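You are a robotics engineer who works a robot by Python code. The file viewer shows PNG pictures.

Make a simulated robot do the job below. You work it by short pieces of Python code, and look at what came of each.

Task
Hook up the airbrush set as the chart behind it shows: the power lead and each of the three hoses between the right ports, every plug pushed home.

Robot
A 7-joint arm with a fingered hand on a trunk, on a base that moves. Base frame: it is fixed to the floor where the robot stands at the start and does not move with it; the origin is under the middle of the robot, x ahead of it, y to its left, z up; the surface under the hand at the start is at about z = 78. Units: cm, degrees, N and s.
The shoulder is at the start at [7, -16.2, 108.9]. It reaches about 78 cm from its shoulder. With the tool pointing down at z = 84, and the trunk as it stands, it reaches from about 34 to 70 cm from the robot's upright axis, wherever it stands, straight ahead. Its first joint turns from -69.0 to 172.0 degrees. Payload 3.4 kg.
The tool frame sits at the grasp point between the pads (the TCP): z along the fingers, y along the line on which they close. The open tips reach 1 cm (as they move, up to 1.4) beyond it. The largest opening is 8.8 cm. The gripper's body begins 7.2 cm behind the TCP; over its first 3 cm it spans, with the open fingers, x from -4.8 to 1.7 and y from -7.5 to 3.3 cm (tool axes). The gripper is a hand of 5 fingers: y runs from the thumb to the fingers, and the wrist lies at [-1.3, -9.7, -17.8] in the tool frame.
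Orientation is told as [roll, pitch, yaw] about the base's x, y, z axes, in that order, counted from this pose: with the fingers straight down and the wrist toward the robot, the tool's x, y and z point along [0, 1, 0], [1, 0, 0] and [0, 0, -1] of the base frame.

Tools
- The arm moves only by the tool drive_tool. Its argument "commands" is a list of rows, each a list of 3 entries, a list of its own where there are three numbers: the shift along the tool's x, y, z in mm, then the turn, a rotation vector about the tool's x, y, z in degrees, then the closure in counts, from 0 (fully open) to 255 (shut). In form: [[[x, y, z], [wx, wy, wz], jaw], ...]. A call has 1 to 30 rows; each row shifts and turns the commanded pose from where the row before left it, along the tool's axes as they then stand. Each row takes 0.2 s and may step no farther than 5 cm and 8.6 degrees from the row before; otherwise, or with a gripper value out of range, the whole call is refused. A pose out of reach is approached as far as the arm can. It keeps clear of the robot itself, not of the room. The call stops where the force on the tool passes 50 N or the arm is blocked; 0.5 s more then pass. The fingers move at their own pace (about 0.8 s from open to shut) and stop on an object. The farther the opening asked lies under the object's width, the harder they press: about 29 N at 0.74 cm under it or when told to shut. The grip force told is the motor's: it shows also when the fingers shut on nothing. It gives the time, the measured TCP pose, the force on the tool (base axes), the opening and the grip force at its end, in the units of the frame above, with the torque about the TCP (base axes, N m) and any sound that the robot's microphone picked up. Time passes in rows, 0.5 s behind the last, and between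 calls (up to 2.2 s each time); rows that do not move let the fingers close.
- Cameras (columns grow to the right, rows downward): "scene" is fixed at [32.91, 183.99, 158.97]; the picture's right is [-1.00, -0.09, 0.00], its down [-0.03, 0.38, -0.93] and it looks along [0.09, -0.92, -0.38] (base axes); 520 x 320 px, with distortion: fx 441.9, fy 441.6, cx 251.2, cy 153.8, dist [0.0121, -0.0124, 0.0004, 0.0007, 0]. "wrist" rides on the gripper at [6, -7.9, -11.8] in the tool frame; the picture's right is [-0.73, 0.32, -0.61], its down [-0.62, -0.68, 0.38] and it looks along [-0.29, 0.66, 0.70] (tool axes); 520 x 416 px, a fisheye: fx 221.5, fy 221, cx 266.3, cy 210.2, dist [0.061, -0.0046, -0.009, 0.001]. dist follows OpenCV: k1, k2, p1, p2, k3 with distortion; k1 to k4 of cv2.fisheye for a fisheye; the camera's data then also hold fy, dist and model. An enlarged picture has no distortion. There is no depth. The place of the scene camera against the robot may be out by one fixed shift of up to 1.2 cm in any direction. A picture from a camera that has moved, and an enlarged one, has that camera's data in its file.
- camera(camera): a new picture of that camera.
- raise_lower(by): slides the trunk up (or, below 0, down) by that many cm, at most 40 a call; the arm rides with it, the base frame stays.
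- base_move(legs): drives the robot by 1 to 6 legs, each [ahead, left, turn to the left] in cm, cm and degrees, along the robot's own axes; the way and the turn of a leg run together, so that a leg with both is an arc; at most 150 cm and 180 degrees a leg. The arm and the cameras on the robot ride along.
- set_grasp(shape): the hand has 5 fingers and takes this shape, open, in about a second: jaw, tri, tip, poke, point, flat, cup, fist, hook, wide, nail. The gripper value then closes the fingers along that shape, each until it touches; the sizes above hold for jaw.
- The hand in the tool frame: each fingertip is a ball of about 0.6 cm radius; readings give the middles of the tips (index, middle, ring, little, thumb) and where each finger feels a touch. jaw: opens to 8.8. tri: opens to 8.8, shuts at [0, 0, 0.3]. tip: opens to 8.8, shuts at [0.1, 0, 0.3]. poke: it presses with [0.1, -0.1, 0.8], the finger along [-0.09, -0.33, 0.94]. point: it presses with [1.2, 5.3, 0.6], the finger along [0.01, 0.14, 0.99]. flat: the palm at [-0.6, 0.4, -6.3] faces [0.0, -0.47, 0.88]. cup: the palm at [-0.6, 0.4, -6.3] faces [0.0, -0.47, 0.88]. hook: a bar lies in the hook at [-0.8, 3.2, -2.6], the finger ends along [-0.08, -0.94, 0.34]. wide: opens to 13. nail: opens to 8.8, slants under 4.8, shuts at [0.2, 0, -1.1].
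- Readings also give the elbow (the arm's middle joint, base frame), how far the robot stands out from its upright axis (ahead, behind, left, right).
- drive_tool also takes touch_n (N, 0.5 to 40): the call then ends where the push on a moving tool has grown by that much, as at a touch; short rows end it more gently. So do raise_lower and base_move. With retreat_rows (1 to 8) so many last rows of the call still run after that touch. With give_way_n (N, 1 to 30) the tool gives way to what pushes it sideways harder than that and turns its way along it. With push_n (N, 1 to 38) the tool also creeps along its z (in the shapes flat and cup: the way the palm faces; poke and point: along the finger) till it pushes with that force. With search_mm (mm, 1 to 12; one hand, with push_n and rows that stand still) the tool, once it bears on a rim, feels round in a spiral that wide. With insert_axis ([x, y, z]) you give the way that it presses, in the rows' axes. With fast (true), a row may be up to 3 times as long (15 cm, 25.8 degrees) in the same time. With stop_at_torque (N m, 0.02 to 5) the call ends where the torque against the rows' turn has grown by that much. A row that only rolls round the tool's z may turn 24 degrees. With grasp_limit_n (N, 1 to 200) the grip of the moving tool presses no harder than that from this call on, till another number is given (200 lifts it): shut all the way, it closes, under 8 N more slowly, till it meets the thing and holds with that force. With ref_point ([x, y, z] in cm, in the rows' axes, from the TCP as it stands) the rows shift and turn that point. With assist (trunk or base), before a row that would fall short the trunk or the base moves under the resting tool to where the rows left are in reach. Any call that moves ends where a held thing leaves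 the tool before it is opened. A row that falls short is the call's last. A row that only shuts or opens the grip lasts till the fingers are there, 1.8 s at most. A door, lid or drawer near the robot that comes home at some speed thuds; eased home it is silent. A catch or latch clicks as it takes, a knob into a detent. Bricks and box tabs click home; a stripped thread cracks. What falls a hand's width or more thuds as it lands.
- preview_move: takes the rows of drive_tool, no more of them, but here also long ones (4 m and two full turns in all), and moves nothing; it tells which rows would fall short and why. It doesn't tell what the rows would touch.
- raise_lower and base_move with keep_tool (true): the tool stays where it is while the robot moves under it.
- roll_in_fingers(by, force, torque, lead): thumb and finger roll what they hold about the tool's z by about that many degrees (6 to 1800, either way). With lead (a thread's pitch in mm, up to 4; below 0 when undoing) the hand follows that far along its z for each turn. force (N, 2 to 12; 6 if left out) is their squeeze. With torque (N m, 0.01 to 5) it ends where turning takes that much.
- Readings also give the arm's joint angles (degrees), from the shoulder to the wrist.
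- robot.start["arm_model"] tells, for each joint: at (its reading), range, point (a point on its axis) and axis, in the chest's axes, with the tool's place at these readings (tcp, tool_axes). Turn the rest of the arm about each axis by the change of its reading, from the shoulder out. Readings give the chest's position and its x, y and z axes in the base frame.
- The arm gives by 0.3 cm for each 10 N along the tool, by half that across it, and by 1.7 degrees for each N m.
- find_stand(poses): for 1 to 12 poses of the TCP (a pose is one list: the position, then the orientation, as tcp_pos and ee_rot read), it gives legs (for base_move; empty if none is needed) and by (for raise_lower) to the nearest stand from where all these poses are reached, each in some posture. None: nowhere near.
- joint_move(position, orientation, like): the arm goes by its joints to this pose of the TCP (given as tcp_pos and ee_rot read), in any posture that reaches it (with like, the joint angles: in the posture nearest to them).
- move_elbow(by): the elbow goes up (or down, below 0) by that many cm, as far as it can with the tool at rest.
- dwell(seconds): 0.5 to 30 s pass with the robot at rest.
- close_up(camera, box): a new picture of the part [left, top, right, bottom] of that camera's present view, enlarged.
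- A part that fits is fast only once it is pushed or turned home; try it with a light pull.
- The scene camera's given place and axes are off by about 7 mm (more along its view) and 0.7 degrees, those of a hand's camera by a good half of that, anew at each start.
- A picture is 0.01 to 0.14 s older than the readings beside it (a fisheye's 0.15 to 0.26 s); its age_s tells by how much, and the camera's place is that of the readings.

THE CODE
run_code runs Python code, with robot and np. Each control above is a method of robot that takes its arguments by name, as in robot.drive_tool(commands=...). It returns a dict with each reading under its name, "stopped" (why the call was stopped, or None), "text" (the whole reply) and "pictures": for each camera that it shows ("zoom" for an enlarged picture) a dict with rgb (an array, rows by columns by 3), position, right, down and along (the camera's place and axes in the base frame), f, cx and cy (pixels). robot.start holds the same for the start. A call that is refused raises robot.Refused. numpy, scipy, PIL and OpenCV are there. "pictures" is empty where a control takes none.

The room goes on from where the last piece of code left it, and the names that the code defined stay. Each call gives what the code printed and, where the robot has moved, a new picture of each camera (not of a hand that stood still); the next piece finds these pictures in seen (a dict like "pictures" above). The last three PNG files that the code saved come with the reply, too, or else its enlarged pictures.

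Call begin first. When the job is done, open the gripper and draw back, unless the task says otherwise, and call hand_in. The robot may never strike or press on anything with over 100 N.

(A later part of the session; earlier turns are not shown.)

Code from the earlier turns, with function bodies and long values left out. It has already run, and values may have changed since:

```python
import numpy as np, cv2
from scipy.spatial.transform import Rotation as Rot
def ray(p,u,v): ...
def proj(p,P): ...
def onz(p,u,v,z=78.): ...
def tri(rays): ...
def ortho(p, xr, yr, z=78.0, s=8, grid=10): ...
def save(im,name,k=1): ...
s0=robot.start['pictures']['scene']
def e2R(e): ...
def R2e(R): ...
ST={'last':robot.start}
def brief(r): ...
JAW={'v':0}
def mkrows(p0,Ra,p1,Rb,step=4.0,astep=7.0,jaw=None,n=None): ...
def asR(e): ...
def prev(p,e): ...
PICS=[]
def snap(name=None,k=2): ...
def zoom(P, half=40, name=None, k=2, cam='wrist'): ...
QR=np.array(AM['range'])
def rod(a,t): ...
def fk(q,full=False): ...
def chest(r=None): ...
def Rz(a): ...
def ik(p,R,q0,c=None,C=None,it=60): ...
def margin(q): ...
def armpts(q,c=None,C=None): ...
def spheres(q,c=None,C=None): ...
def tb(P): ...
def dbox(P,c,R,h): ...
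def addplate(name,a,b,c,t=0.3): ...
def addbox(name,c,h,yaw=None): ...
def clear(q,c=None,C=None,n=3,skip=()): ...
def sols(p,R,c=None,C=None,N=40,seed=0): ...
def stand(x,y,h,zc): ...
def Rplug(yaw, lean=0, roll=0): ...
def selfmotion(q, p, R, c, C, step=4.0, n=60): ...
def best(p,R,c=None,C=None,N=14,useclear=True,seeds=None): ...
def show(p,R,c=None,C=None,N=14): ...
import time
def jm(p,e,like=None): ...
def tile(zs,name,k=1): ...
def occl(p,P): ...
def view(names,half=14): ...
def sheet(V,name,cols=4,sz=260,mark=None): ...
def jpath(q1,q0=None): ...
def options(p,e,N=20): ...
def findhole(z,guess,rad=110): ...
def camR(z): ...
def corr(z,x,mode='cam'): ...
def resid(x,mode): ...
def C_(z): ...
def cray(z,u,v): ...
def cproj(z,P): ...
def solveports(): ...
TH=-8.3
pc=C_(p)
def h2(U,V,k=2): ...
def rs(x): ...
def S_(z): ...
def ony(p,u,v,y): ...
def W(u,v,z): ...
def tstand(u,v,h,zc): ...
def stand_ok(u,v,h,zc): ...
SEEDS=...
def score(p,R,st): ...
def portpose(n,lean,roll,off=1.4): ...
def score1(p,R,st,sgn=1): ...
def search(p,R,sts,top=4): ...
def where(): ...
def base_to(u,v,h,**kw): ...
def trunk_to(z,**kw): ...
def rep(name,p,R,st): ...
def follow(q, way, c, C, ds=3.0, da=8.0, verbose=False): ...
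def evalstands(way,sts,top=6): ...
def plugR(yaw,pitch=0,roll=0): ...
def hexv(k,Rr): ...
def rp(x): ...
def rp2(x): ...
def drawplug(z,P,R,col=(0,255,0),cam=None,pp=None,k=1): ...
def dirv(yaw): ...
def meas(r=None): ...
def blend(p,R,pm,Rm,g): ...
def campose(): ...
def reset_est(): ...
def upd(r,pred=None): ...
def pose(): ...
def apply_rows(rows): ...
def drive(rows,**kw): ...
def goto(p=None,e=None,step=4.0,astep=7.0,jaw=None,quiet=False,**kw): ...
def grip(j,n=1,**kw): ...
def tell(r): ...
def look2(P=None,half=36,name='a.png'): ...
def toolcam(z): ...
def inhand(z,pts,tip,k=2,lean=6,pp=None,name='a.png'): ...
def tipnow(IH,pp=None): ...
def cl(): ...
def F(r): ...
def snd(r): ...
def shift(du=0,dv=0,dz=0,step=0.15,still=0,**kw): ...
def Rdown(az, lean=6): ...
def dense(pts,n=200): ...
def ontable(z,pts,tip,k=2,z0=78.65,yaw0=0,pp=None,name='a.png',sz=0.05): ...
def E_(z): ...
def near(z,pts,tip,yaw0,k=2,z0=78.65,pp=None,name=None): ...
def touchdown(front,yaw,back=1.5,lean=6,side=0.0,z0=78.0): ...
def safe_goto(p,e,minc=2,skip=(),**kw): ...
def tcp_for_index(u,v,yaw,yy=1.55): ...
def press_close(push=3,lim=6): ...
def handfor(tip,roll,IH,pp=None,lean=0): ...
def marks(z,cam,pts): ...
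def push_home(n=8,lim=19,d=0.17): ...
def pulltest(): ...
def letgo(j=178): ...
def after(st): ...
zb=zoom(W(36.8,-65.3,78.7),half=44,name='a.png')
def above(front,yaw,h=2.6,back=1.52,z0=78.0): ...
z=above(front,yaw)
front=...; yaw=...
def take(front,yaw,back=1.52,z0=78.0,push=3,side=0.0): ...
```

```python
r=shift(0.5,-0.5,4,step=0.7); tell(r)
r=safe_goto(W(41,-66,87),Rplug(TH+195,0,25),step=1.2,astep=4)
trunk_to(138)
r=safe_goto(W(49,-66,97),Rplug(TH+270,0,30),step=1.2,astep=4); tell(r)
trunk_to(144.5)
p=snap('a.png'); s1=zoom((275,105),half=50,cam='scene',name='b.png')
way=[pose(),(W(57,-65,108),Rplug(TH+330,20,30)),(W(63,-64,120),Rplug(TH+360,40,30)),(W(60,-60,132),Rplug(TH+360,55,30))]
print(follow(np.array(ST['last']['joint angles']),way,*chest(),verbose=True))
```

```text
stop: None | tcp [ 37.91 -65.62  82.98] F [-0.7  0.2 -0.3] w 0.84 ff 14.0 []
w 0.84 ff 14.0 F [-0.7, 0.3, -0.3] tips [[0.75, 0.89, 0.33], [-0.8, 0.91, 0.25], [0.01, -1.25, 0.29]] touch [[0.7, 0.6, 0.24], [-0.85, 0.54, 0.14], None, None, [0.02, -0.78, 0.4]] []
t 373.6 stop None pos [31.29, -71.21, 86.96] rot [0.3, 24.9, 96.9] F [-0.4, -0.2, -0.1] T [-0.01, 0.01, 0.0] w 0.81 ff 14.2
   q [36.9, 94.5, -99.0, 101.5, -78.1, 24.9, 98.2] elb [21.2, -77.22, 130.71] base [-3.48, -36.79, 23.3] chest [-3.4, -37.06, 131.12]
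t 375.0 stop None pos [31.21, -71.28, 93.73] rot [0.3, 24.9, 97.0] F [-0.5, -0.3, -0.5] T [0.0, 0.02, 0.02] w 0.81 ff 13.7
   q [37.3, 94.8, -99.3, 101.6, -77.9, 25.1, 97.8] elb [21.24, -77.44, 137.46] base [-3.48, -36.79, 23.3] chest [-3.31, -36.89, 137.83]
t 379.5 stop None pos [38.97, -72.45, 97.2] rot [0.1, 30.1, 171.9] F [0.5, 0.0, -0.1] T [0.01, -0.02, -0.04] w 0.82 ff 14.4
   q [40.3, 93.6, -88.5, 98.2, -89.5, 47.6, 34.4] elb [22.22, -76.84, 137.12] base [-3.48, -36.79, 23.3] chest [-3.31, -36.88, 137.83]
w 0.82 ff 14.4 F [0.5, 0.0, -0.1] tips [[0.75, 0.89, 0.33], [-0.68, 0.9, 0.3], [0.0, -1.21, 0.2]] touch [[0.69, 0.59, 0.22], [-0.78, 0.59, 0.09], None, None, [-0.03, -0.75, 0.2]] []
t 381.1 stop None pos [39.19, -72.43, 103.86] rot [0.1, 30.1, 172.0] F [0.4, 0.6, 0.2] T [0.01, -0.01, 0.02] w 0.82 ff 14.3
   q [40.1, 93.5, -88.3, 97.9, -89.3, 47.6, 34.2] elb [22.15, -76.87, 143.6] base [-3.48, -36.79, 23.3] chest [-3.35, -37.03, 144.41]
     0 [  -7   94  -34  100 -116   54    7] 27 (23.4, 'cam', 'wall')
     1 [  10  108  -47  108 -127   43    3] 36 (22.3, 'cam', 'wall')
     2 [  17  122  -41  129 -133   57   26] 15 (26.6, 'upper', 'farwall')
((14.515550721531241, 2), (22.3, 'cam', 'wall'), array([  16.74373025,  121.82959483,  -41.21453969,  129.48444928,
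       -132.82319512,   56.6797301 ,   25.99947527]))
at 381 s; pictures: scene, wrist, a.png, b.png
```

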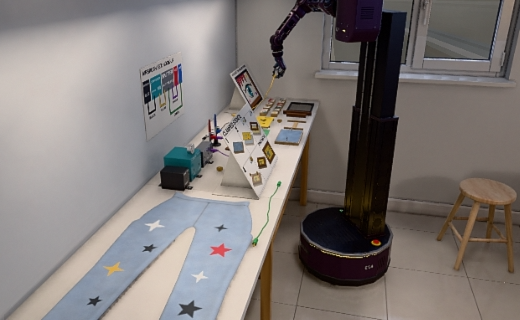

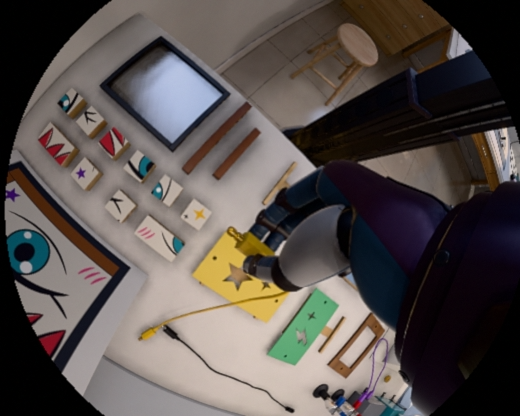

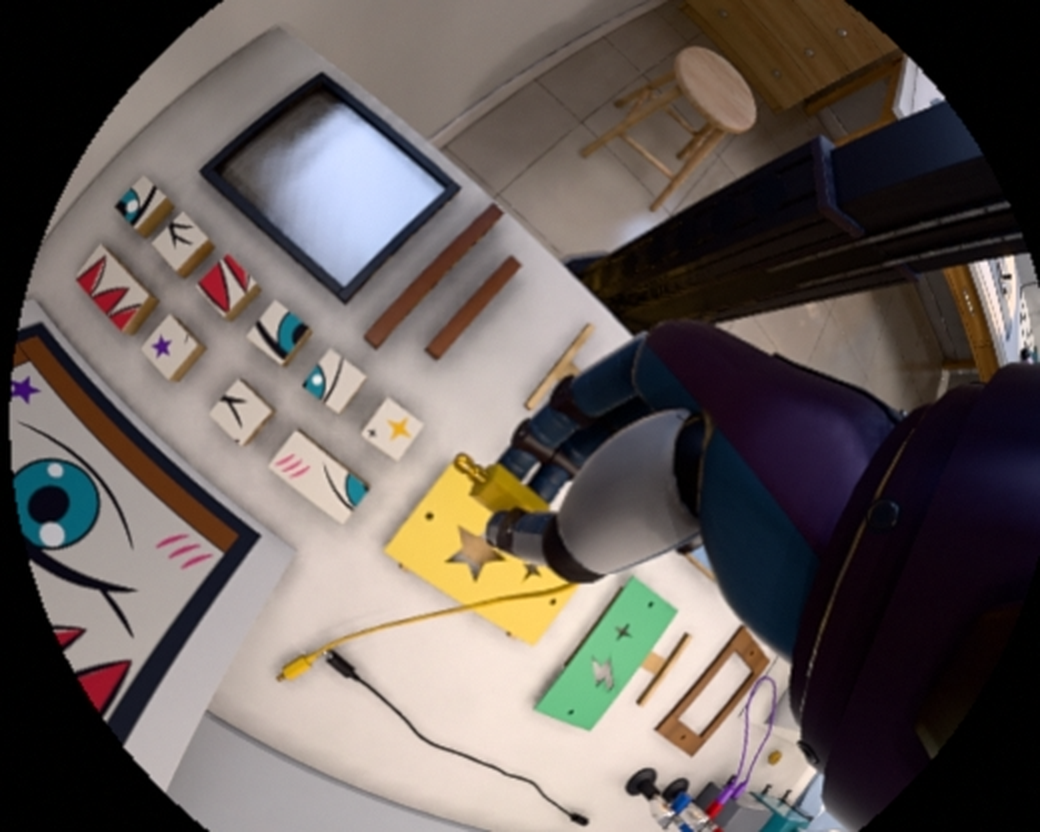

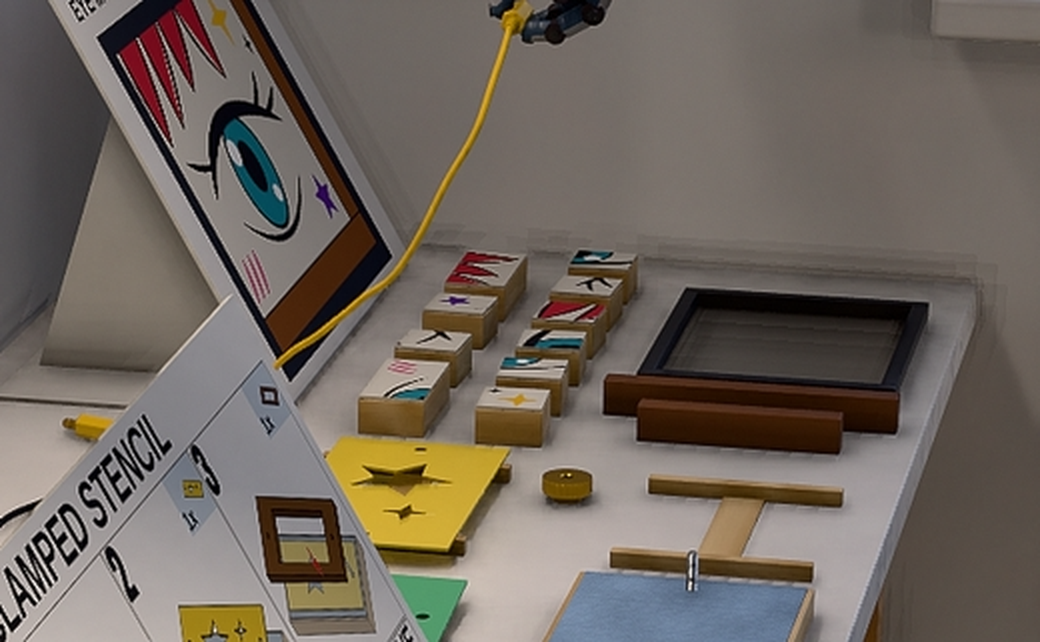

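```python
r=safe_goto(W(60,-66,110),Rplug(TH+330,20,30),step=1.3,astep=4); tell(r)
r=safe_goto(W(69,-65,121),Rplug(TH+360,40,30),step=1.0,astep=4); tell(r); cl()
r=safe_goto(W(70,-64,130),Rplug(TH+360,52,30),step=0.7,astep=4); tell(r); cl()
s1=zoom((245,80),half=80,cam='scene',name='b.png')
```

```text
t 384.3 stop None pos [49.97, -74.15, 109.96] rot [20.3, 29.9, -128.3] F [0.1, 0.6, -0.2] T [0.01, 0.0, -0.03] w 0.82 ff 13.4
   q [45.0, 91.0, -77.9, 94.2, -113.2, 60.1, -2.1] elb [23.17, -76.35, 143.52] base [-3.48, -36.79, 23.3] chest [-3.35, -37.01, 144.41]
w 0.82 ff 13.4 F [0.1, 0.6, -0.2] tips [[0.75, 0.89, 0.33], [-0.68, 0.9, 0.3], [0.0, -1.21, 0.2]] touch [[0.67, 0.56, 0.14], [-0.64, 0.56, 0.24], None, None, [0.07, -0.78, 0.29]] []
t 388.0 stop None pos [58.98, -74.19, 121.13] rot [39.9, 30.2, -98.4] F [0.9, 1.0, -0.4] T [0.04, 0.0, 0.03] w 0.81 ff 14.3
   q [50.9, 93.9, -68.1, 92.5, -120.9, 55.7, -22.0] elb [22.3, -76.89, 144.66] base [-3.48, -36.79, 23.3] chest [-3.35, -37.03, 144.41]
w 0.81 ff 14.3 F [0.9, 1.0, -0.4] tips [[0.83, 0.94, 0.34], [-0.68, 0.9, 0.3], [0.0, -1.13, 0.29]] touch [[0.79, 0.64, 0.2], [-0.66, 0.56, 0.14], None, None, [-0.12, -0.83, 0.22]] []
[(16.5, 'cam', 'wall'), (17.7, 'fing', 'wall'), (17.9, 'thumb', 'wall'), (18.8, 'palm', 'wall')]
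t 391.3 stop None pos [60.1, -73.38, 130.08] rot [51.7, 30.2, -98.6] F [-0.8, 0.6, -1.0] T [-0.03, 0.01, -0.05] w 0.85 ff 14.1
   q [55.1, 96.5, -60.5, 100.5, -128.0, 65.7, -12.1] elb [21.52, -77.24, 145.97] base [-3.48, -36.79, 23.3] chest [-3.36, -37.02, 144.41]
w 0.85 ff 14.1 F [-0.8, 0.6, -1.0] tips [[0.72, 0.99, 0.24], [-0.72, 0.96, 0.31], [0.0, -1.13, 0.29]] touch [[0.67, 0.56, 0.24], [-0.65, 0.58, 0.18], None, None, [-0.05, -0.62, 0.33]] []
[(17.1, 'fing', 'wall'), (17.6, 'thumb', 'wall'), (18.2, 'cam', 'wall'), (18.7, 'palm', 'wall')]
at 391 s; pictures: scene, wrist, b.png
```

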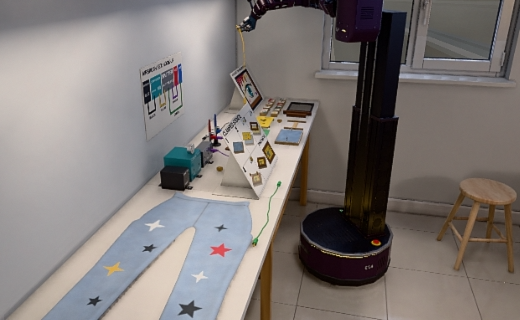

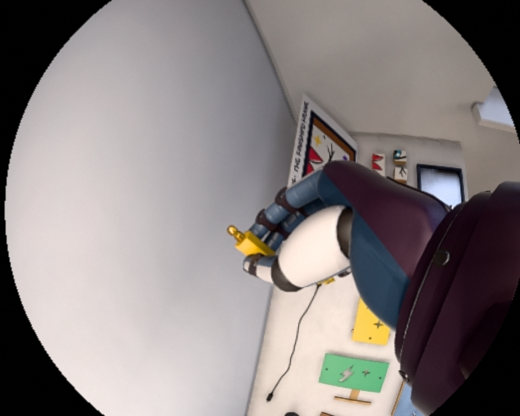

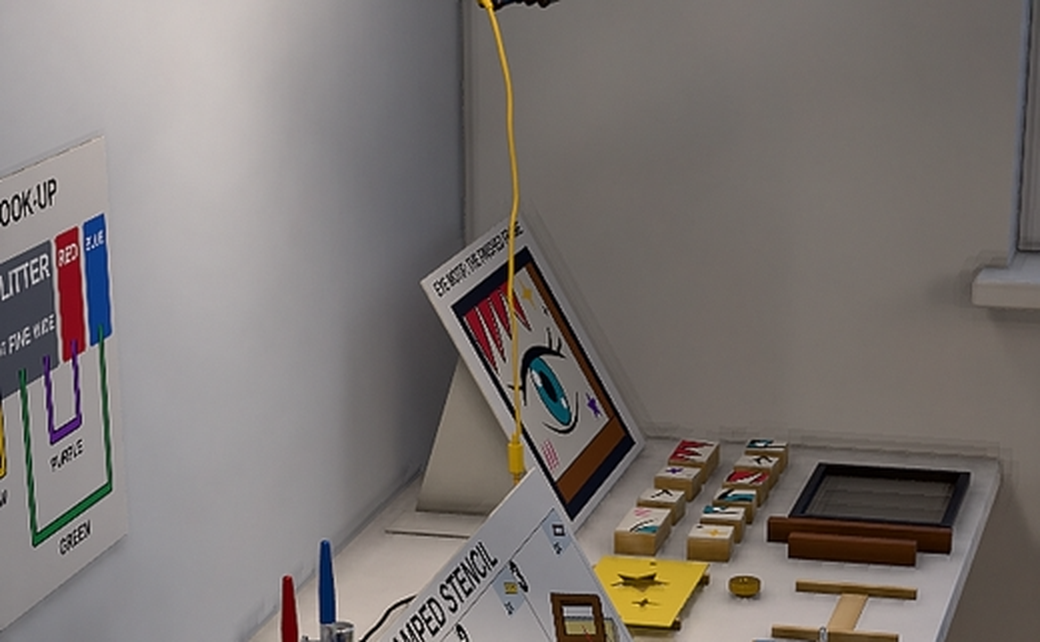

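```python
print('desk leg',np.round(tb(onz(pc,205/2,103/2,0))),'bin',np.round(tb(onz(pc,305/2,55/2,0))))
pb_=[p for p in PICS if p.get('model')=='fisheye' and np.linalg.norm(p['tcp']-[31.97,-27,105.93])<0.5][0]
print('desk leg2',np.round(tb(onz(C_(pb_),530/2,303/2,0))),'dresser',np.round(tb(onz(C_(pb_),545/2,230/2,0))),'stool',np.round(tb(onz(C_(pb_),410/2,330/2,0))),np.round(tb(onz(C_(pb_),334/2,290/2,0))))
s1=zoom((200,208),half=56,cam='scene',name='a.png')
def ortho_t(p,ur,vr,z=78.,s=8,grid=10):
    q=dict(p); Rr=Rz(-TH)
    for k in ('position','right','down','along'): q[k]=Rr@np.array(p[k])
    return ortho(q,ur,vr,z,s,grid)
sc=robot.camera(camera='scene')['pictures']['scene']
s2=zoom((190,225),half=100,cam='scene')
save(ortho_t(S_(s2),(25,88),(20,100),z=78.3,s=12,grid=5),'b.png')
```

```text
desk leg [-118.  188.    0.] bin [-121.  276.    0.]
desk leg2 [-120.  -17.    0.] dresser [-184.  -34.    0.] stool [-64. -47.  -0.] [-57. -77.   0.]
at 394 s; pictures: a.png, b.png
```

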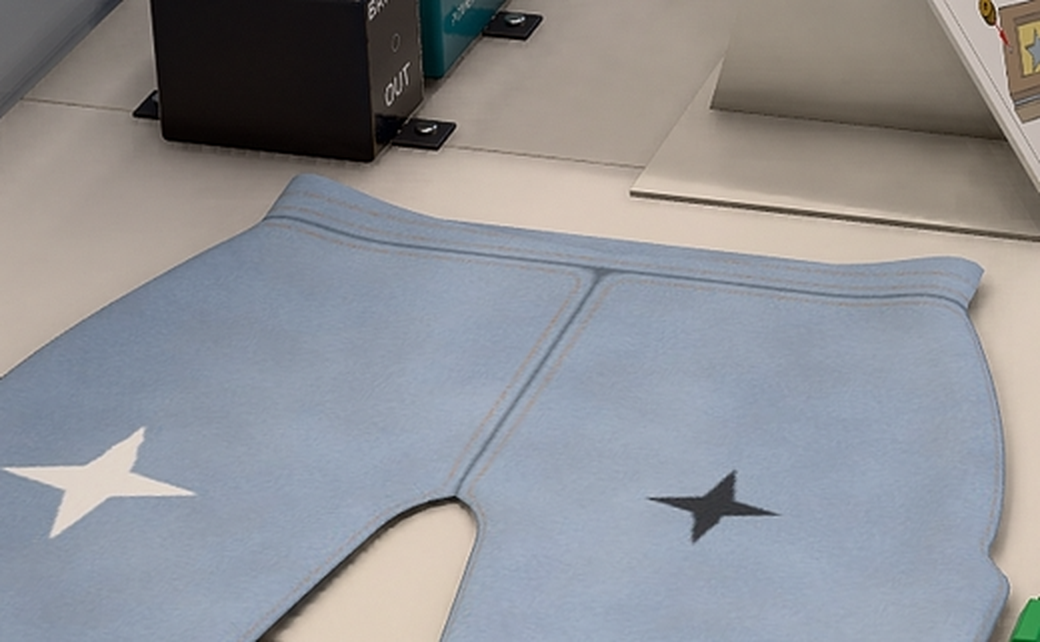

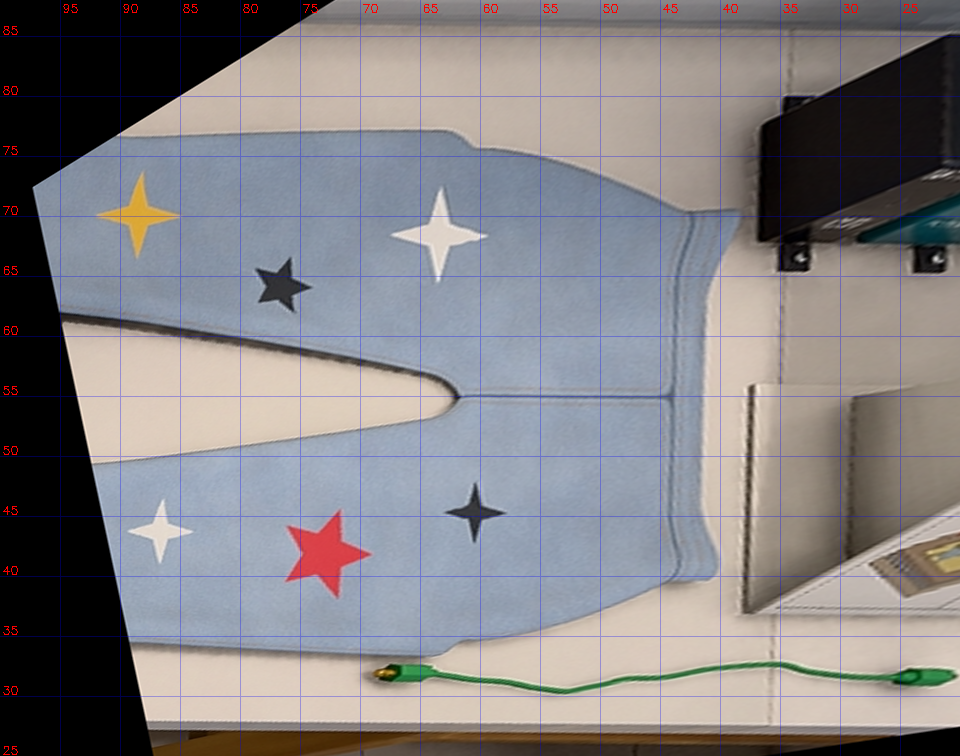

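```python
h=where()[2]
r=base_to(-35,-8,h); assert not r['stopped']
r=base_to(-44,5,h); assert not r['stopped']; tell(r)
s1=zoom((300,100),half=120,cam='scene',name='a.png')
r=base_to(-44,88,h); assert not r['stopped']; tell(r)
```

```text
t 397.2 stop None pos [27.78, -39.04, 130.05] rot [51.8, 30.1, -98.3] F [-0.6, -0.5, -0.1] T [-0.02, 0.01, 0.01] w 0.93 ff 14.1
   q [55.1, 96.5, -60.4, 100.6, -128.0, 65.7, -12.0] elb [-10.7, -43.19, 146.37] base [-35.89, -2.21, 23.2] chest [-35.7, -2.84, 144.4]
   stand [-35.2  -7.4  31.5 144.4]
t 399.4 stop None pos [20.91, -25.67, 129.95] rot [51.7, 30.1, -98.3] F [-0.5, 0.1, -0.8] T [0.02, 0.0, 0.0] w 0.94 ff 13.8
   q [55.1, 96.5, -60.5, 100.4, -128.0, 65.5, -12.2] elb [-17.65, -29.46, 146.06] base [-42.67, 11.06, 23.5] chest [-42.59, 10.56, 144.52]
   stand [-43.8   4.8  31.8 144.5]
w 0.94 ff 13.8 F [-0.5, 0.1, -0.8] tips [[0.66, 0.95, 0.32], [-0.7, 0.9, 0.35], [-0.24, -1.09, 0.21]] touch [[0.57, 0.49, 0.16], [-0.68, 0.63, 0.21], None, None, [-0.09, -0.67, 0.27]] []
t 404.8 stop None pos [32.05, 58.46, 130.01] rot [51.8, 30.1, -98.3] F [-1.3, 0.4, -0.7] T [0.0, 0.02, 0.01] w 0.84 ff 13.9
   q [55.1, 96.5, -60.5, 100.5, -128.0, 65.7, -12.1] elb [-6.52, 54.44, 146.15] base [-31.47, 94.71, 23.5] chest [-31.29, 94.58, 144.43]
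   stand [-44.8  89.2  31.8 144.4]
w 0.84 ff 13.9 F [-1.3, 0.4, -0.7] tips [[0.84, 0.91, 0.28], [-0.7, 0.9, 0.35], [0.07, -1.11, 0.21]] touch [[0.8, 0.58, 0.35], [-0.6, 0.62, 0.2], None, None, [0.12, -0.71, 0.16]] []
at 405 s; pictures: scene, wrist, a.png
```

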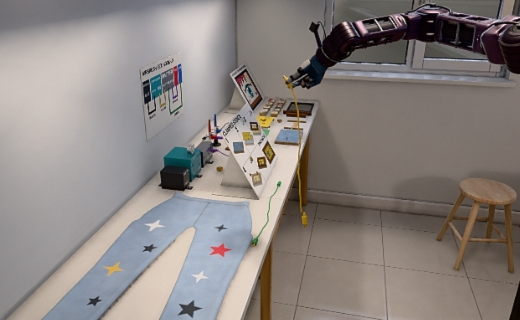

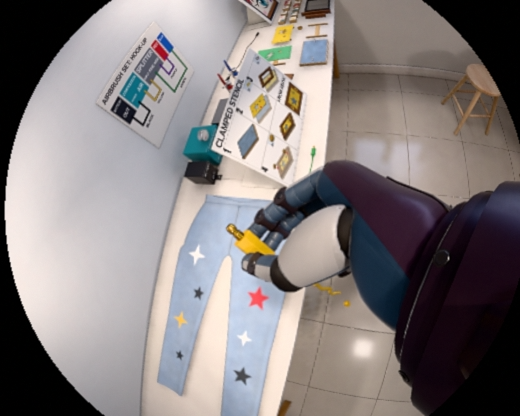

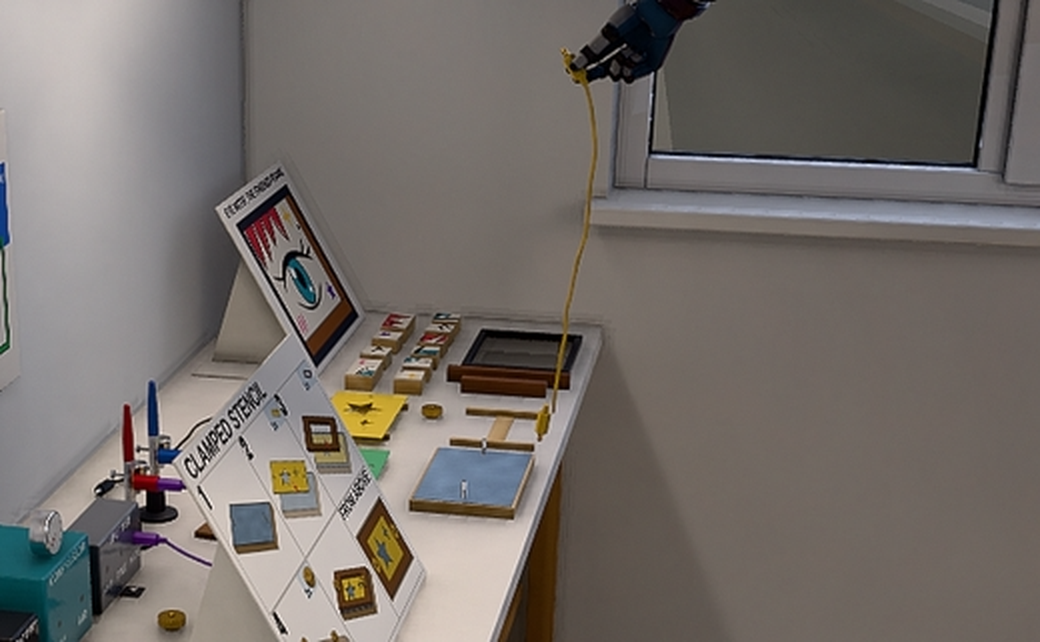

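```python
SK=('table','splitter','comp','batt')
def repall(name,p,R,sts,top=5):
    out=[]
    for st in sts:
        if not stand_ok(*st): continue
        c,C=tstand(*st); fam=[]
        for s in SEEDS:
            q,ok=ik(p,R,s,c,C)
            if ok and not any(np.abs(np.array(f)-q).max(1).min()<10 for f in fam): fam.append(selfmotion(q,p,R,c,C))
        qs=[q for f in fam for q in f if q[5]>0 and q[2]<0 and q[0]>-10 and q[4]<0]
        if not qs: continue
        qs=[q for q in qs if margin(q)>6] or qs
        q=max(qs[::2],key=lambda q:min(margin(q),25)/5+min(clear(q,c,C,1,skip=SK)[0][0],4))
        cl_=clear(q,c,C,2,skip=SK); out.append((min(margin(q),25)/5+min(cl_[0][0],4),st,q,cl_))
    out.sort(key=lambda x:-x[0]); print(name)
    for s,st,q,cl_ in out[:top]: print('  ',st,np.round(q).astype(int),'m',round(margin(q)),cl_)
sts=[(u,v,h,z) for (u,v) in [(22,63),(16,60),(10,55)] for h in (0,25,50) for z in (118,128)]
t0=time.time()
repall('input',*portpose('input',0,20,off=3.9),sts)
repall('input r30',*portpose('input',0,32,off=3.9),sts)
repall('air',*portpose('air',0,25,off=3.9),sts)
repall('tail',W(60,53,79.5),Rplug(TH+90,0,0),sts+[(u,v,h,z) for (u,v) in [(0,60),(0,45),(10,70)] for h in (0,25,50) for z in (118,128)])
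print(time.time()-t0)
```

```text
input
   (22, 63, 25, 128) [  45   88 -117   64  -73   26  -88] m 30 [(3.5, 'fore', 'sign'), (4.0, 'cam', 'gauge')]
   (22, 63, 25, 118) [ -4 106 -69  80 -67  26 -90] m 41 [(3.4, 'fore', 'sign'), (4.0, 'cam', 'gauge')]
   (10, 55, 50, 118) [  -7  101  -95   63   -2   27 -128] m 44 [(3.3, 'fore', 'sign'), (4.0, 'cam', 'gauge')]
   (10, 55, 50, 128) [  -4   81  -97   41   -4   30 -125] m 39 [(3.0, 'fore', 'sign'), (4.0, 'cam', 'gauge')]
   (16, 60, 25, 128) [  51   81 -115   57  -76   35  -86] m 32 [(2.5, 'fore', 'sign'), (4.0, 'cam', 'gauge')]
input r30
   (22, 63, 25, 128) [  35   83 -115   48  -23   34 -133] m 32 [(3.5, 'fore', 'sign'), (4.3, 'palm', 'fin1')]
   (22, 63, 25, 118) [   0  102  -74   67  -32   35 -126] m 45 [(3.1, 'fore', 'sign'), (4.3, 'palm', 'fin1')]
   (16, 60, 25, 128) [  43   77 -113   40  -36   41 -123] m 34 [(2.3, 'fore', 'sign'), (4.3, 'palm', 'fin1')]
   (22, 63, 0, 128) [  67   60 -121   47  -64   45 -109] m 26 [(1.7, 'fore', 'sign'), (4.3, 'palm', 'fin1')]
   (16, 60, 25, 118) [   1   96  -56   62  -56   46 -108] m 35 [(1.3, 'fore', 'sign'), (4.3, 'palm', 'fin1')]
air
   (22, 63, 25, 118) [ 38 107 -90  95 -93  42 -71] m 39 [(2.2, 'cam', 'gauge'), (2.3, 'fore', 'sign')]
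   (22, 63, 25, 128) [  49   91 -114   80  -93   30  -68] m 33 [(2.2, 'cam', 'gauge'), (3.1, 'flange', 'gauge')]
   (16, 60, 25, 118) [ -5 103 -47  88 -85  42 -70] m 39 [(2.2, 'cam', 'gauge'), (2.2, 'fore', 'sign')]
   (16, 60, 25, 128) [  58   84 -115   73  -90   38  -70] m 32 [(2.2, 'cam', 'gauge'), (2.8, 'fore', 'sign')]
   (16, 60, 50, 118) [  32  112 -120   81  -34   21 -110] m 27 [(2.2, 'cam', 'gauge'), (3.1, 'flange', 'gauge')]
tail
   (0, 60, 0, 118) [  79   22 -115   76 -138   46  -95] m 26 [(3.6, 'fore', 'sign'), (8.9, 'wrist', 'sign')]
   (0, 60, 0, 128) [  65   13 -117   53 -143   34  -94] m 21 [(5.7, 'fore', 'sign'), (8.9, 'wrist', 'sign')]
   (0, 45, 25, 128) [  70   23 -126   63 -144   44  -68] m 20 [(3.1, 'fore', 'sign'), (8.9, 'wrist', 'sign')]
   (0, 45, 0, 118) [  80   -5 -125   56 -125   46  -90] m 18 [(3.2, 'fore', 'sign'), (8.9, 'wrist', 'sign')]
   (0, 45, 50, 128) [  72   53 -135   82 -155   45  -45] m 9 [(3.9, 'fore', 'sign'), (8.9, 'wrist', 'sign')]
20.935070514678955
at 405 s; pictures: none, as the robot has not moved
```

```python
r=base_to(-6.5,89,where()[2]); assert not r['stopped']
r=upd(robot.dwell(seconds=2),pose()); tell(r); print(tb(pose()[0]))
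s1=zoom((205,200),half=56,cam='scene',name='a.png')
p0=tb(pose()[0])
way=[pose(),(W(p0[0],p0[1],125),Rplug(TH,45,30)),(W(p0[0],p0[1]-5,120),Rplug(TH,36,30)),(W(61.5,47,109),Rplug(TH,20,28))]
print(follow(np.array(ST['last']['joint angles']),way,*chest(),verbose=True))
```

```text
t 410.0 stop None pos [70.38, 52.45, 129.91] rot [51.6, 30.2, -98.6] F [-0.6, 0.6, 0.1] T [-0.03, -0.01, -0.05] w 0.78 ff 14.5
   q [55.1, 96.5, -60.5, 100.4, -128.0, 65.6, -12.1] elb [31.64, 48.54, 146.22] base [6.63, 89.27, 23.4] chest [6.8, 88.88, 144.44]
   stand [ -6.3  89.3  31.7 144.4]
w 0.9 ff 13.8 F [0.9, 0.3, 0.1] tips [[0.84, 0.91, 0.28], [-0.7, 0.9, 0.35], [0.0, -1.09, 0.3]] touch [[0.76, 0.58, 0.32], [-0.68, 0.57, 0.34], None, None, [0.0, -0.69, 0.15]] []
[ 61.8381273   62.06501381 129.92451588]
     0 [  37   95  -51   95 -123   58  -17] 23 (24.7, 'cam', 'wall')
     1 [  12   95  -35   80 -108   47  -38] 34 (21.9, 'palm', 'sign')
((-1, 2), (21.9, 'palm', 'sign'), array([  47.19198541,   64.34787756,  -45.41994075,   10.17088222,
        -99.78102667,   54.42308908, -106.64108055]))
at 412 s; pictures: scene, wrist, a.png
```

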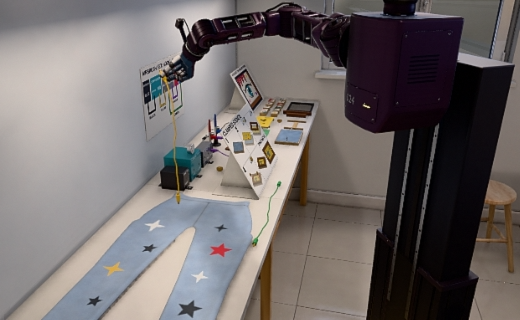

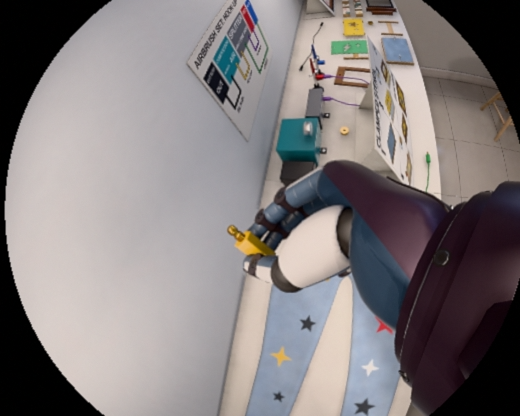

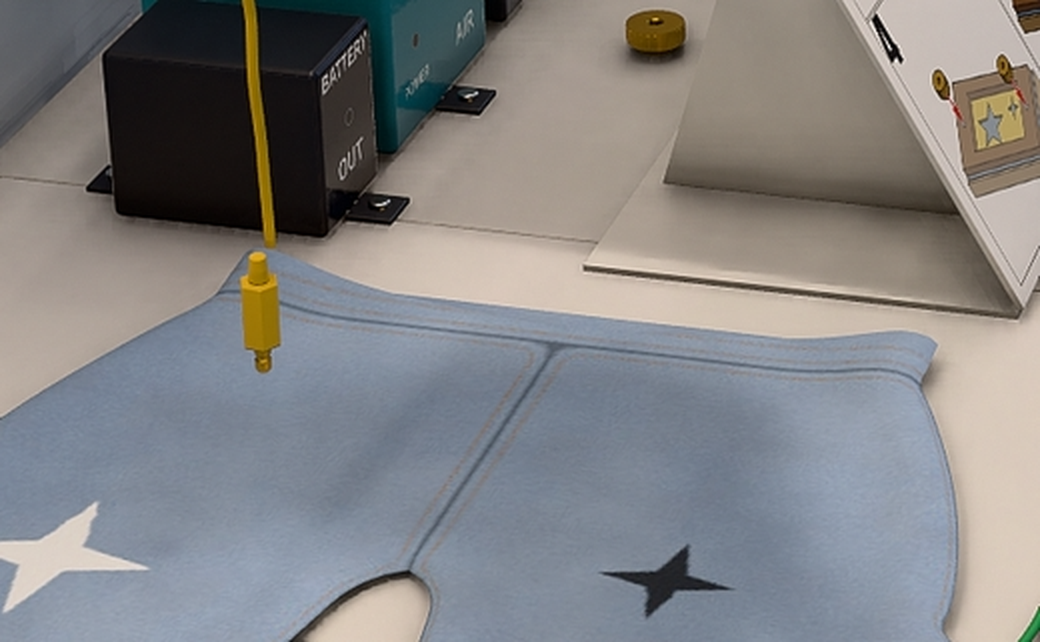

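```python
import inspect
print(where())
```

```text
(np.float64(-6.32612208182961), np.float64(89.29204880282336), 31.7, 144.5)
at 412 s; pictures: none, as the robot has not moved
```

```python
s=robot.camera(camera='scene')['pictures']['scene']; save(s['rgb'],'s.png',2)
w=snap('w.png')
print(tb(pose()[0]))
```

```text
[ 61.8381273   62.06501381 129.92451588]
at 415 s; pictures: s.png, w.png
```

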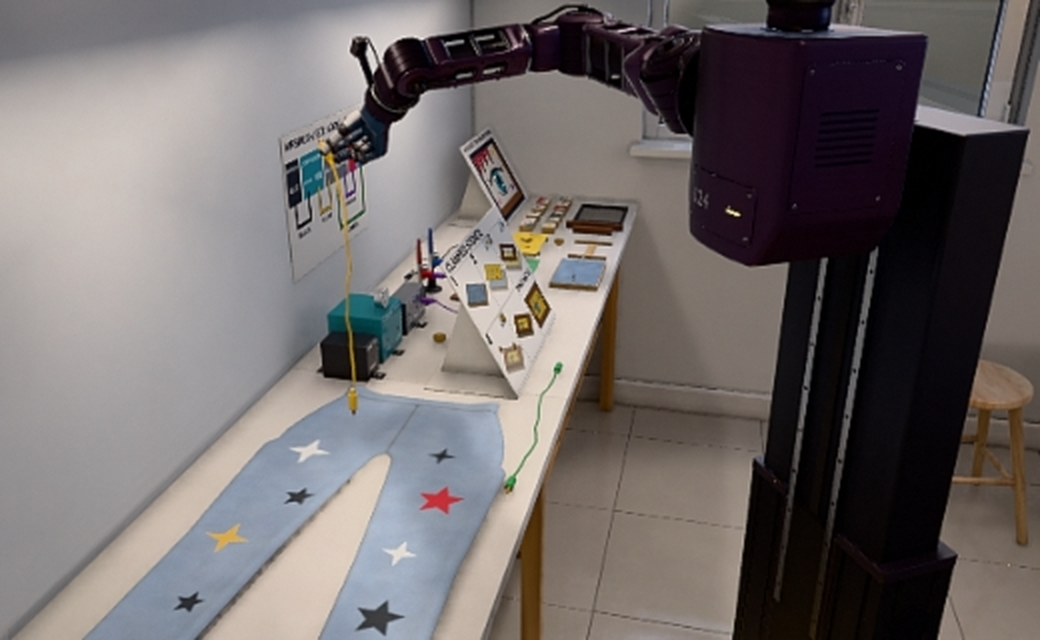

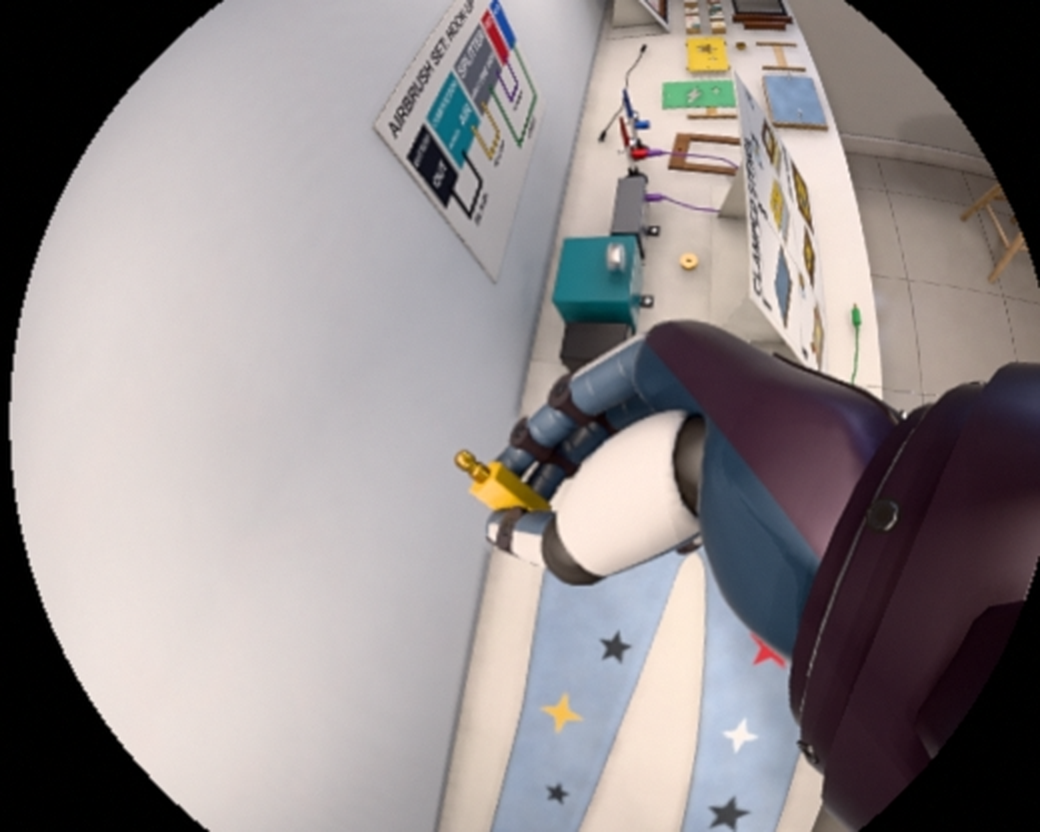

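```python
def follow2(q,seq,ds=3.0,da=8.,skip=('table','splitter','comp','batt')):
    # seq: list of (p,R,stand)
    for i in range(len(seq)-1):
        (p0,Ra,sa),(p1,Rb,sb)=seq[i],seq[i+1]; sa=np.array(sa,float); sb=np.array(sb,float)
        rv=Rot.from_matrix(Ra.T@Rb).as_rotvec()
        n=int(max(1,np.ceil(np.linalg.norm(p1-p0)/ds),np.ceil(np.degrees(np.linalg.norm(rv))/da),np.ceil(np.linalg.norm(sb-sa)/ds)))
        wm=99; wc=(99,)
        for s in np.linspace(0,1,n+1)[1:]:
            p=p0+(p1-p0)*s; R=Ra@Rot.from_rotvec(rv*s).as_matrix(); c,C=tstand(*(sa+(sb-sa)*s))
            q,ok=ik(p,R,q,c,C,it=20)
            if not ok: print('   fail at seg',i,round(s,2),np.round(q)); return None
            q=max(selfmotion(q,p,R,c,C,step=2.5,n=2),key=lambda x:-np.sum(np.exp(-np.minimum(x-QR[:,0],QR[:,1]-x)/10)))
            wm=min(wm,margin(q)); wc=min(wc,clear(q,c,C,1,skip=skip)[0])
        print('  ',i,np.round(q).astype(int),round(wm),wc)
    return q
q0=np.array(ST['last']['joint angles'],float); p0,R0_=pose(); st0=where()
s1=(8,76,28,144.4); s2=(22,63,25,144.4)
seq=[(p0,R0_,st0),(p0,R0_,s1),(W(61.5,58,123),Rplug(TH,40,30),s1),(W(61.5,47,116),Rplug(TH,25,30),s1),(W(61.5,47,116),Rplug(TH,25,30),s2),
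 (W(61.5,37,111),Rplug(TH,15,30),s2),(W(62,27,104),Rplug(TH,8,28),(22,63,25,140)),(W(62.5,19,96),Rplug(TH,0,25),(22,63,25,133)),(W(63,12.3,90),Rplug(TH,0,20),(22,63,25,129)),(W(63.2,12.3,83.3),Rplug(TH,0,20),(22,63,25,123))]
follow2(q0,seq)
print(QR)
```

```text
0 [ -16  118   -2  140 -129   75   39] 3 (25.1, 'fing', 'wall')
   1 [ -14  118  -21  133 -134   56   30] 6 (23.8, 'cam', 'wall')
   2 [  10  109  -53  111 -116   39  -16] 15 (14.1, 'fing', 'sign')
   fail at seg 3 0.86 [  -6.  105.  -36.  144. -140.   63.   20.]
[[ -66.  170.]
 [ -23.  147.]
 [-147.  147.]
 [   2.  144.]
 [-164.  164.]
 [ -81.   81.]
 [-172.  172.]]
at 415 s; pictures: none, as the robot has not moved
```

```python
for s1,s15 in [((4,80,25,144.4),(12,68,22,144.4)),((4,76,25,144.4),(14,66,25,144.4)),((2,76,25,144.4),(12,63,25,144.4))]:
    print(s1,s15)
    seq=[(p0,R0_,st0),(p0,R0_,s1),(W(61.5,58,123),Rplug(TH,40,30),s1),(W(61.5,47,116),Rplug(TH,25,30),s1),(W(61.5,47,116),Rplug(TH,25,30),s15),
     (W(61.5,37,111),Rplug(TH,15,30),s15),(W(62,27,104),Rplug(TH,8,28),s15),(W(62,27,104),Rplug(TH,8,28),s2),(W(62.5,19,96),Rplug(TH,0,25),(22,63,25,136)),(W(63,12.3,90),Rplug(TH,0,20),(22,63,25,130)),(W(63.2,12.3,83.3),Rplug(TH,0,20),(22,63,25,123))]
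    follow2(q0,seq)
```

```text
(4, 80, 25, 144.4) (12, 68, 22, 144.4)
   0 [ -18  109    3  129 -130   73   23] 2 (25.1, 'fing', 'wall')
   1 [ -17  116  -15  120 -128   50   16] 17 (23.8, 'cam', 'wall')
   2 [  -6  104  -33   96 -102   39  -35] 28 (14.1, 'fing', 'sign')
   3 [ -28  110  -10  126 -127   52    7] 18 (14.1, 'fing', 'sign')
   4 [ -11  102  -33  106 -109   41  -32] 22 (9.4, 'fing', 'sign')
   5 [ 12  87 -54  75 -95  44 -70] 37 (6.1, 'fing', 'sign')
   6 [  13  101  -78  105 -122   27  -27] 39 (6.1, 'fing', 'sign')
   7 [  5 100 -72  87 -86  28 -71] 43 (5.6, 'palm', 'sign')
   8 [  2  97 -72  73 -75  27 -86] 47 (5.8, 'flange', 'sign')
   9 [  2  98 -72  73 -75  28 -86] 49 (3.6, 'fore', 'sign')
(4, 76, 25, 144.4) (14, 66, 25, 144.4)
   fail at seg 0 0.57 [  35.   90.  -38.  119. -134.   81.    1.]
(2, 76, 25, 144.4) (12, 63, 25, 144.4)
   0 [ 133   71 -143  124 -129   81   21] 0 (25.1, 'fing', 'wall')
   1 [ 112   83 -126  117 -129   74    1] 1 (23.8, 'cam', 'wall')
   2 [  74   90  -94   96 -113   59  -36] 10 (14.1, 'fing', 'sign')
   3 [  58   87  -81  130 -129   76    0] 5 (14.1, 'fing', 'sign')
   4 [  24   96  -60  112 -117   53  -25] 10 (9.4, 'fing', 'sign')
   5 [   5   90  -51   85 -101   42  -56] 32 (6.1, 'fing', 'sign')
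   6 [  12  101  -77  105 -123   27  -27] 39 (6.1, 'fing', 'sign')
   7 [  4 100 -71  87 -86  27 -71] 43 (5.6, 'palm', 'sign')
   8 [  5  97 -74  73 -76  28 -86] 47 (5.8, 'flange', 'sign')
   9 [  5  97 -74  73 -76  28 -86] 50 (3.6, 'fore', 'sign')
at 415 s; pictures: none, as the robot has not moved
```

```python
r=safe_goto(W(61.8,63,126),Rplug(TH,46,30),step=1.0,astep=2)
robot.dwell(seconds=2)
z1=zoom(tuple(proj(S_(s0),W(60,60,84))),half=60,cam='scene')
r=safe_goto(W(61.8,60.5,123.8),Rplug(TH,42,30),step=0.6,astep=2)
z2=zoom(tuple(proj(S_(s0),W(60,60,84))),half=60,cam='scene')
r=safe_goto(W(61.8,56,121),Rplug(TH,36,30),step=0.8,astep=2)
z3=zoom(tuple(proj(S_(s0),W(60,60,84))),half=60,cam='scene')
tile([z1,z2,z3],'a.png'); tell(r); print(r['joint angles'] if 'joint angles' in r else '')
```

```text
t 418.5 stop None pos [70.3, 53.45, 126.05] rot [45.8, 30.2, -98.3] F [-0.3, 0.0, 0.6] T [0.03, -0.01, 0.0] w 0.82 ff 14.1
   q [52.7, 93.8, -62.1, 97.2, -125.4, 63.1, -16.3] elb [32.73, 48.98, 145.15] base [6.63, 89.27, 23.4] chest [6.87, 89.07, 144.5]
t 422.4 stop None pos [69.93, 51.05, 123.86] rot [42.1, 30.1, -98.4] F [0.3, -1.1, -1.3] T [0.03, -0.03, 0.0] w 0.82 ff 13.9
   q [50.8, 94.5, -63.9, 91.5, -120.2, 57.6, -23.9] elb [32.38, 48.94, 145.23] base [6.63, 89.27, 23.4] chest [6.86, 89.05, 144.5]
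t 425.1 stop None pos [69.31, 46.79, 121.19] rot [36.0, 29.7, -98.5] F [-0.4, 0.0, -0.9] T [-0.01, 0.0, 0.0] w 0.9 ff 14.0
   q [48.5, 93.9, -65.6, 80.2, -109.8, 52.3, -40.0] elb [32.79, 49.08, 144.94] base [6.63, 89.27, 23.4] chest [6.86, 89.04, 144.5]
w 0.9 ff 14.0 F [-0.4, 0.0, -0.9] tips [[0.63, 0.91, 0.34], [-0.6, 0.91, 0.31], [0.0, -1.09, 0.3]] touch [[0.63, 0.56, 0.21], [-0.66, 0.57, 0.28], None, None, [-0.08, -0.71, 0.27]] []
[48.5, 93.9, -65.6, 80.2, -109.8, 52.3, -40.0]
at 425 s; pictures: scene, wrist, a.png
```

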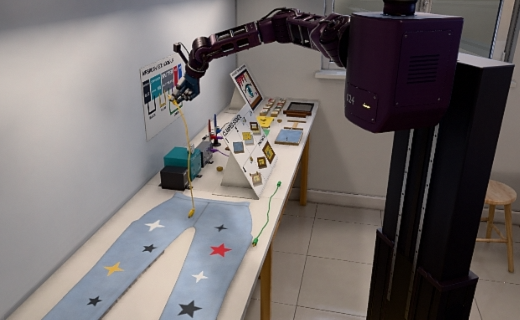

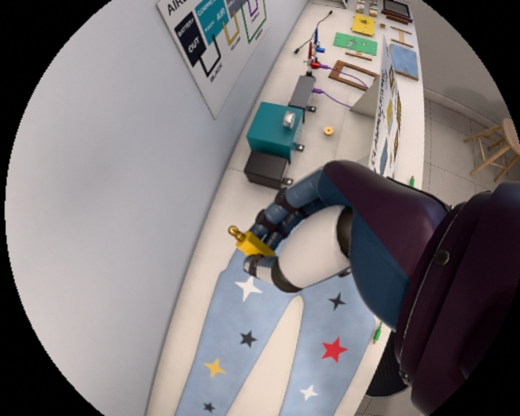

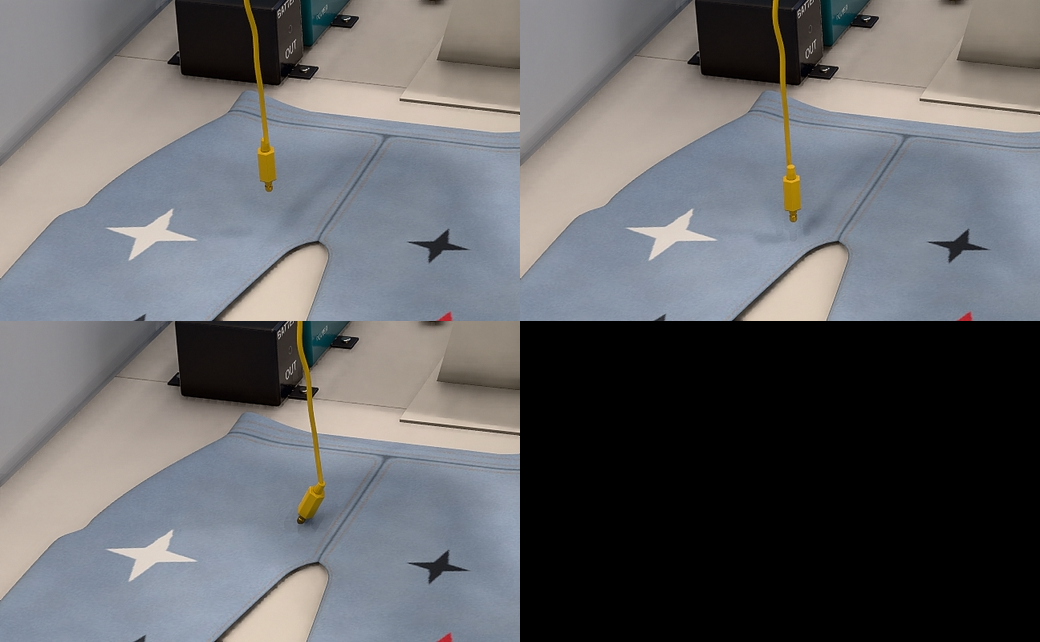

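```python
print('tail tip',tb(onz(S_(z3),301,521-320,78.4)))
q0=np.array(ST['last']['joint angles'],float); p0,R0_=pose(); st0=where()
s1=(5,78,27,144.4); s15=(13,67,25,144.4)
seq=[(p0,R0_,st0),(p0,R0_,s1),(W(62,47,116),Rplug(TH,25,30),s1),(W(62,42,113),Rplug(TH,20,30),s1),(W(62,42,113),Rplug(TH,20,30),s15),
     (W(62,35,108),Rplug(TH,12,30),s15),(W(62,27,102),Rplug(TH,6,28),s15),(W(62,27,102),Rplug(TH,6,28),s2),(W(62.5,19,95),Rplug(TH,0,25),(22,63,25,136)),(W(63,12.3,90),Rplug(TH,0,20),(22,63,25,130)),(W(63.2,12.3,83.3),Rplug(TH,0,20),(22,63,25,123))]
follow2(q0,seq)
r=base_to(5,78,27,keep_tool=True); print(tb(pose()[0]))
r=safe_goto(W(62,47,116),Rplug(TH,25,30),step=1.0,astep=2)
z1=zoom(tuple(proj(S_(s0),W(60,50,90))),half=90,cam='scene',name='a.png')
```

```text
tail tip [58.26844994 56.40616065 78.4       ]
   0 [   3  103  -28  120 -126   59    2] 22 (22.1, 'palm', 'sign')
   1 [  -2  106  -39  100 -106   38  -28] 28 (14.3, 'fing', 'sign')
   2 [ -3 101 -41  86 -91  36 -52] 44 (11.0, 'fing', 'sign')
   3 [  -8  106  -36  119 -123   45   -7] 25 (11.0, 'fing', 'sign')
   4 [  -3  100  -46  101 -107   38  -38] 30 (7.8, 'fing', 'sign')
   5 [ 14  88 -64  75 -91  38 -70] 43 (5.7, 'fing', 'sign')
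   6 [  11   98  -76  101 -119   28  -32] 43 (5.7, 'palm', 'sign')
   7 [  4  99 -72  86 -87  27 -71] 46 (5.4, 'palm', 'sign')
   8 [  1  97 -72  73 -75  27 -86] 49 (5.8, 'flange', 'sign')
   9 [  2  98 -72  73 -75  28 -86] 49 (3.6, 'fore', 'sign')
t 429.9 stop None pos [69.42, 46.68, 121.17] rot [36.0, 29.9, -98.3] F [-0.3, -0.6, -0.3] T [0.0, 0.03, 0.0] w 0.89 ff 14.3
   q [46.3, 94.5, -63.0, 120.5, -127.9, 70.0, -5.1] elb [39.06, 34.2, 145.16] base [16.06, 76.29, 18.6] chest [16.21, 76.04, 144.47]
   stand [  4.9  77.8  26.9 144.5]
[ 61.89462757  56.09388467 121.10015915]
t 432.5 stop None pos [68.05, 37.77, 116.18] rot [25.0, 30.1, -98.4] F [0.0, -0.6, -0.3] T [-0.02, 0.0, 0.0] w 0.85 ff 14.0
   q [40.6, 99.1, -68.5, 102.1, -112.2, 51.6, -31.8] elb [37.29, 33.8, 146.71] base [16.06, 76.29, 18.6] chest [16.19, 76.0, 144.47]
at 433 s; pictures: scene, wrist, a.png
```

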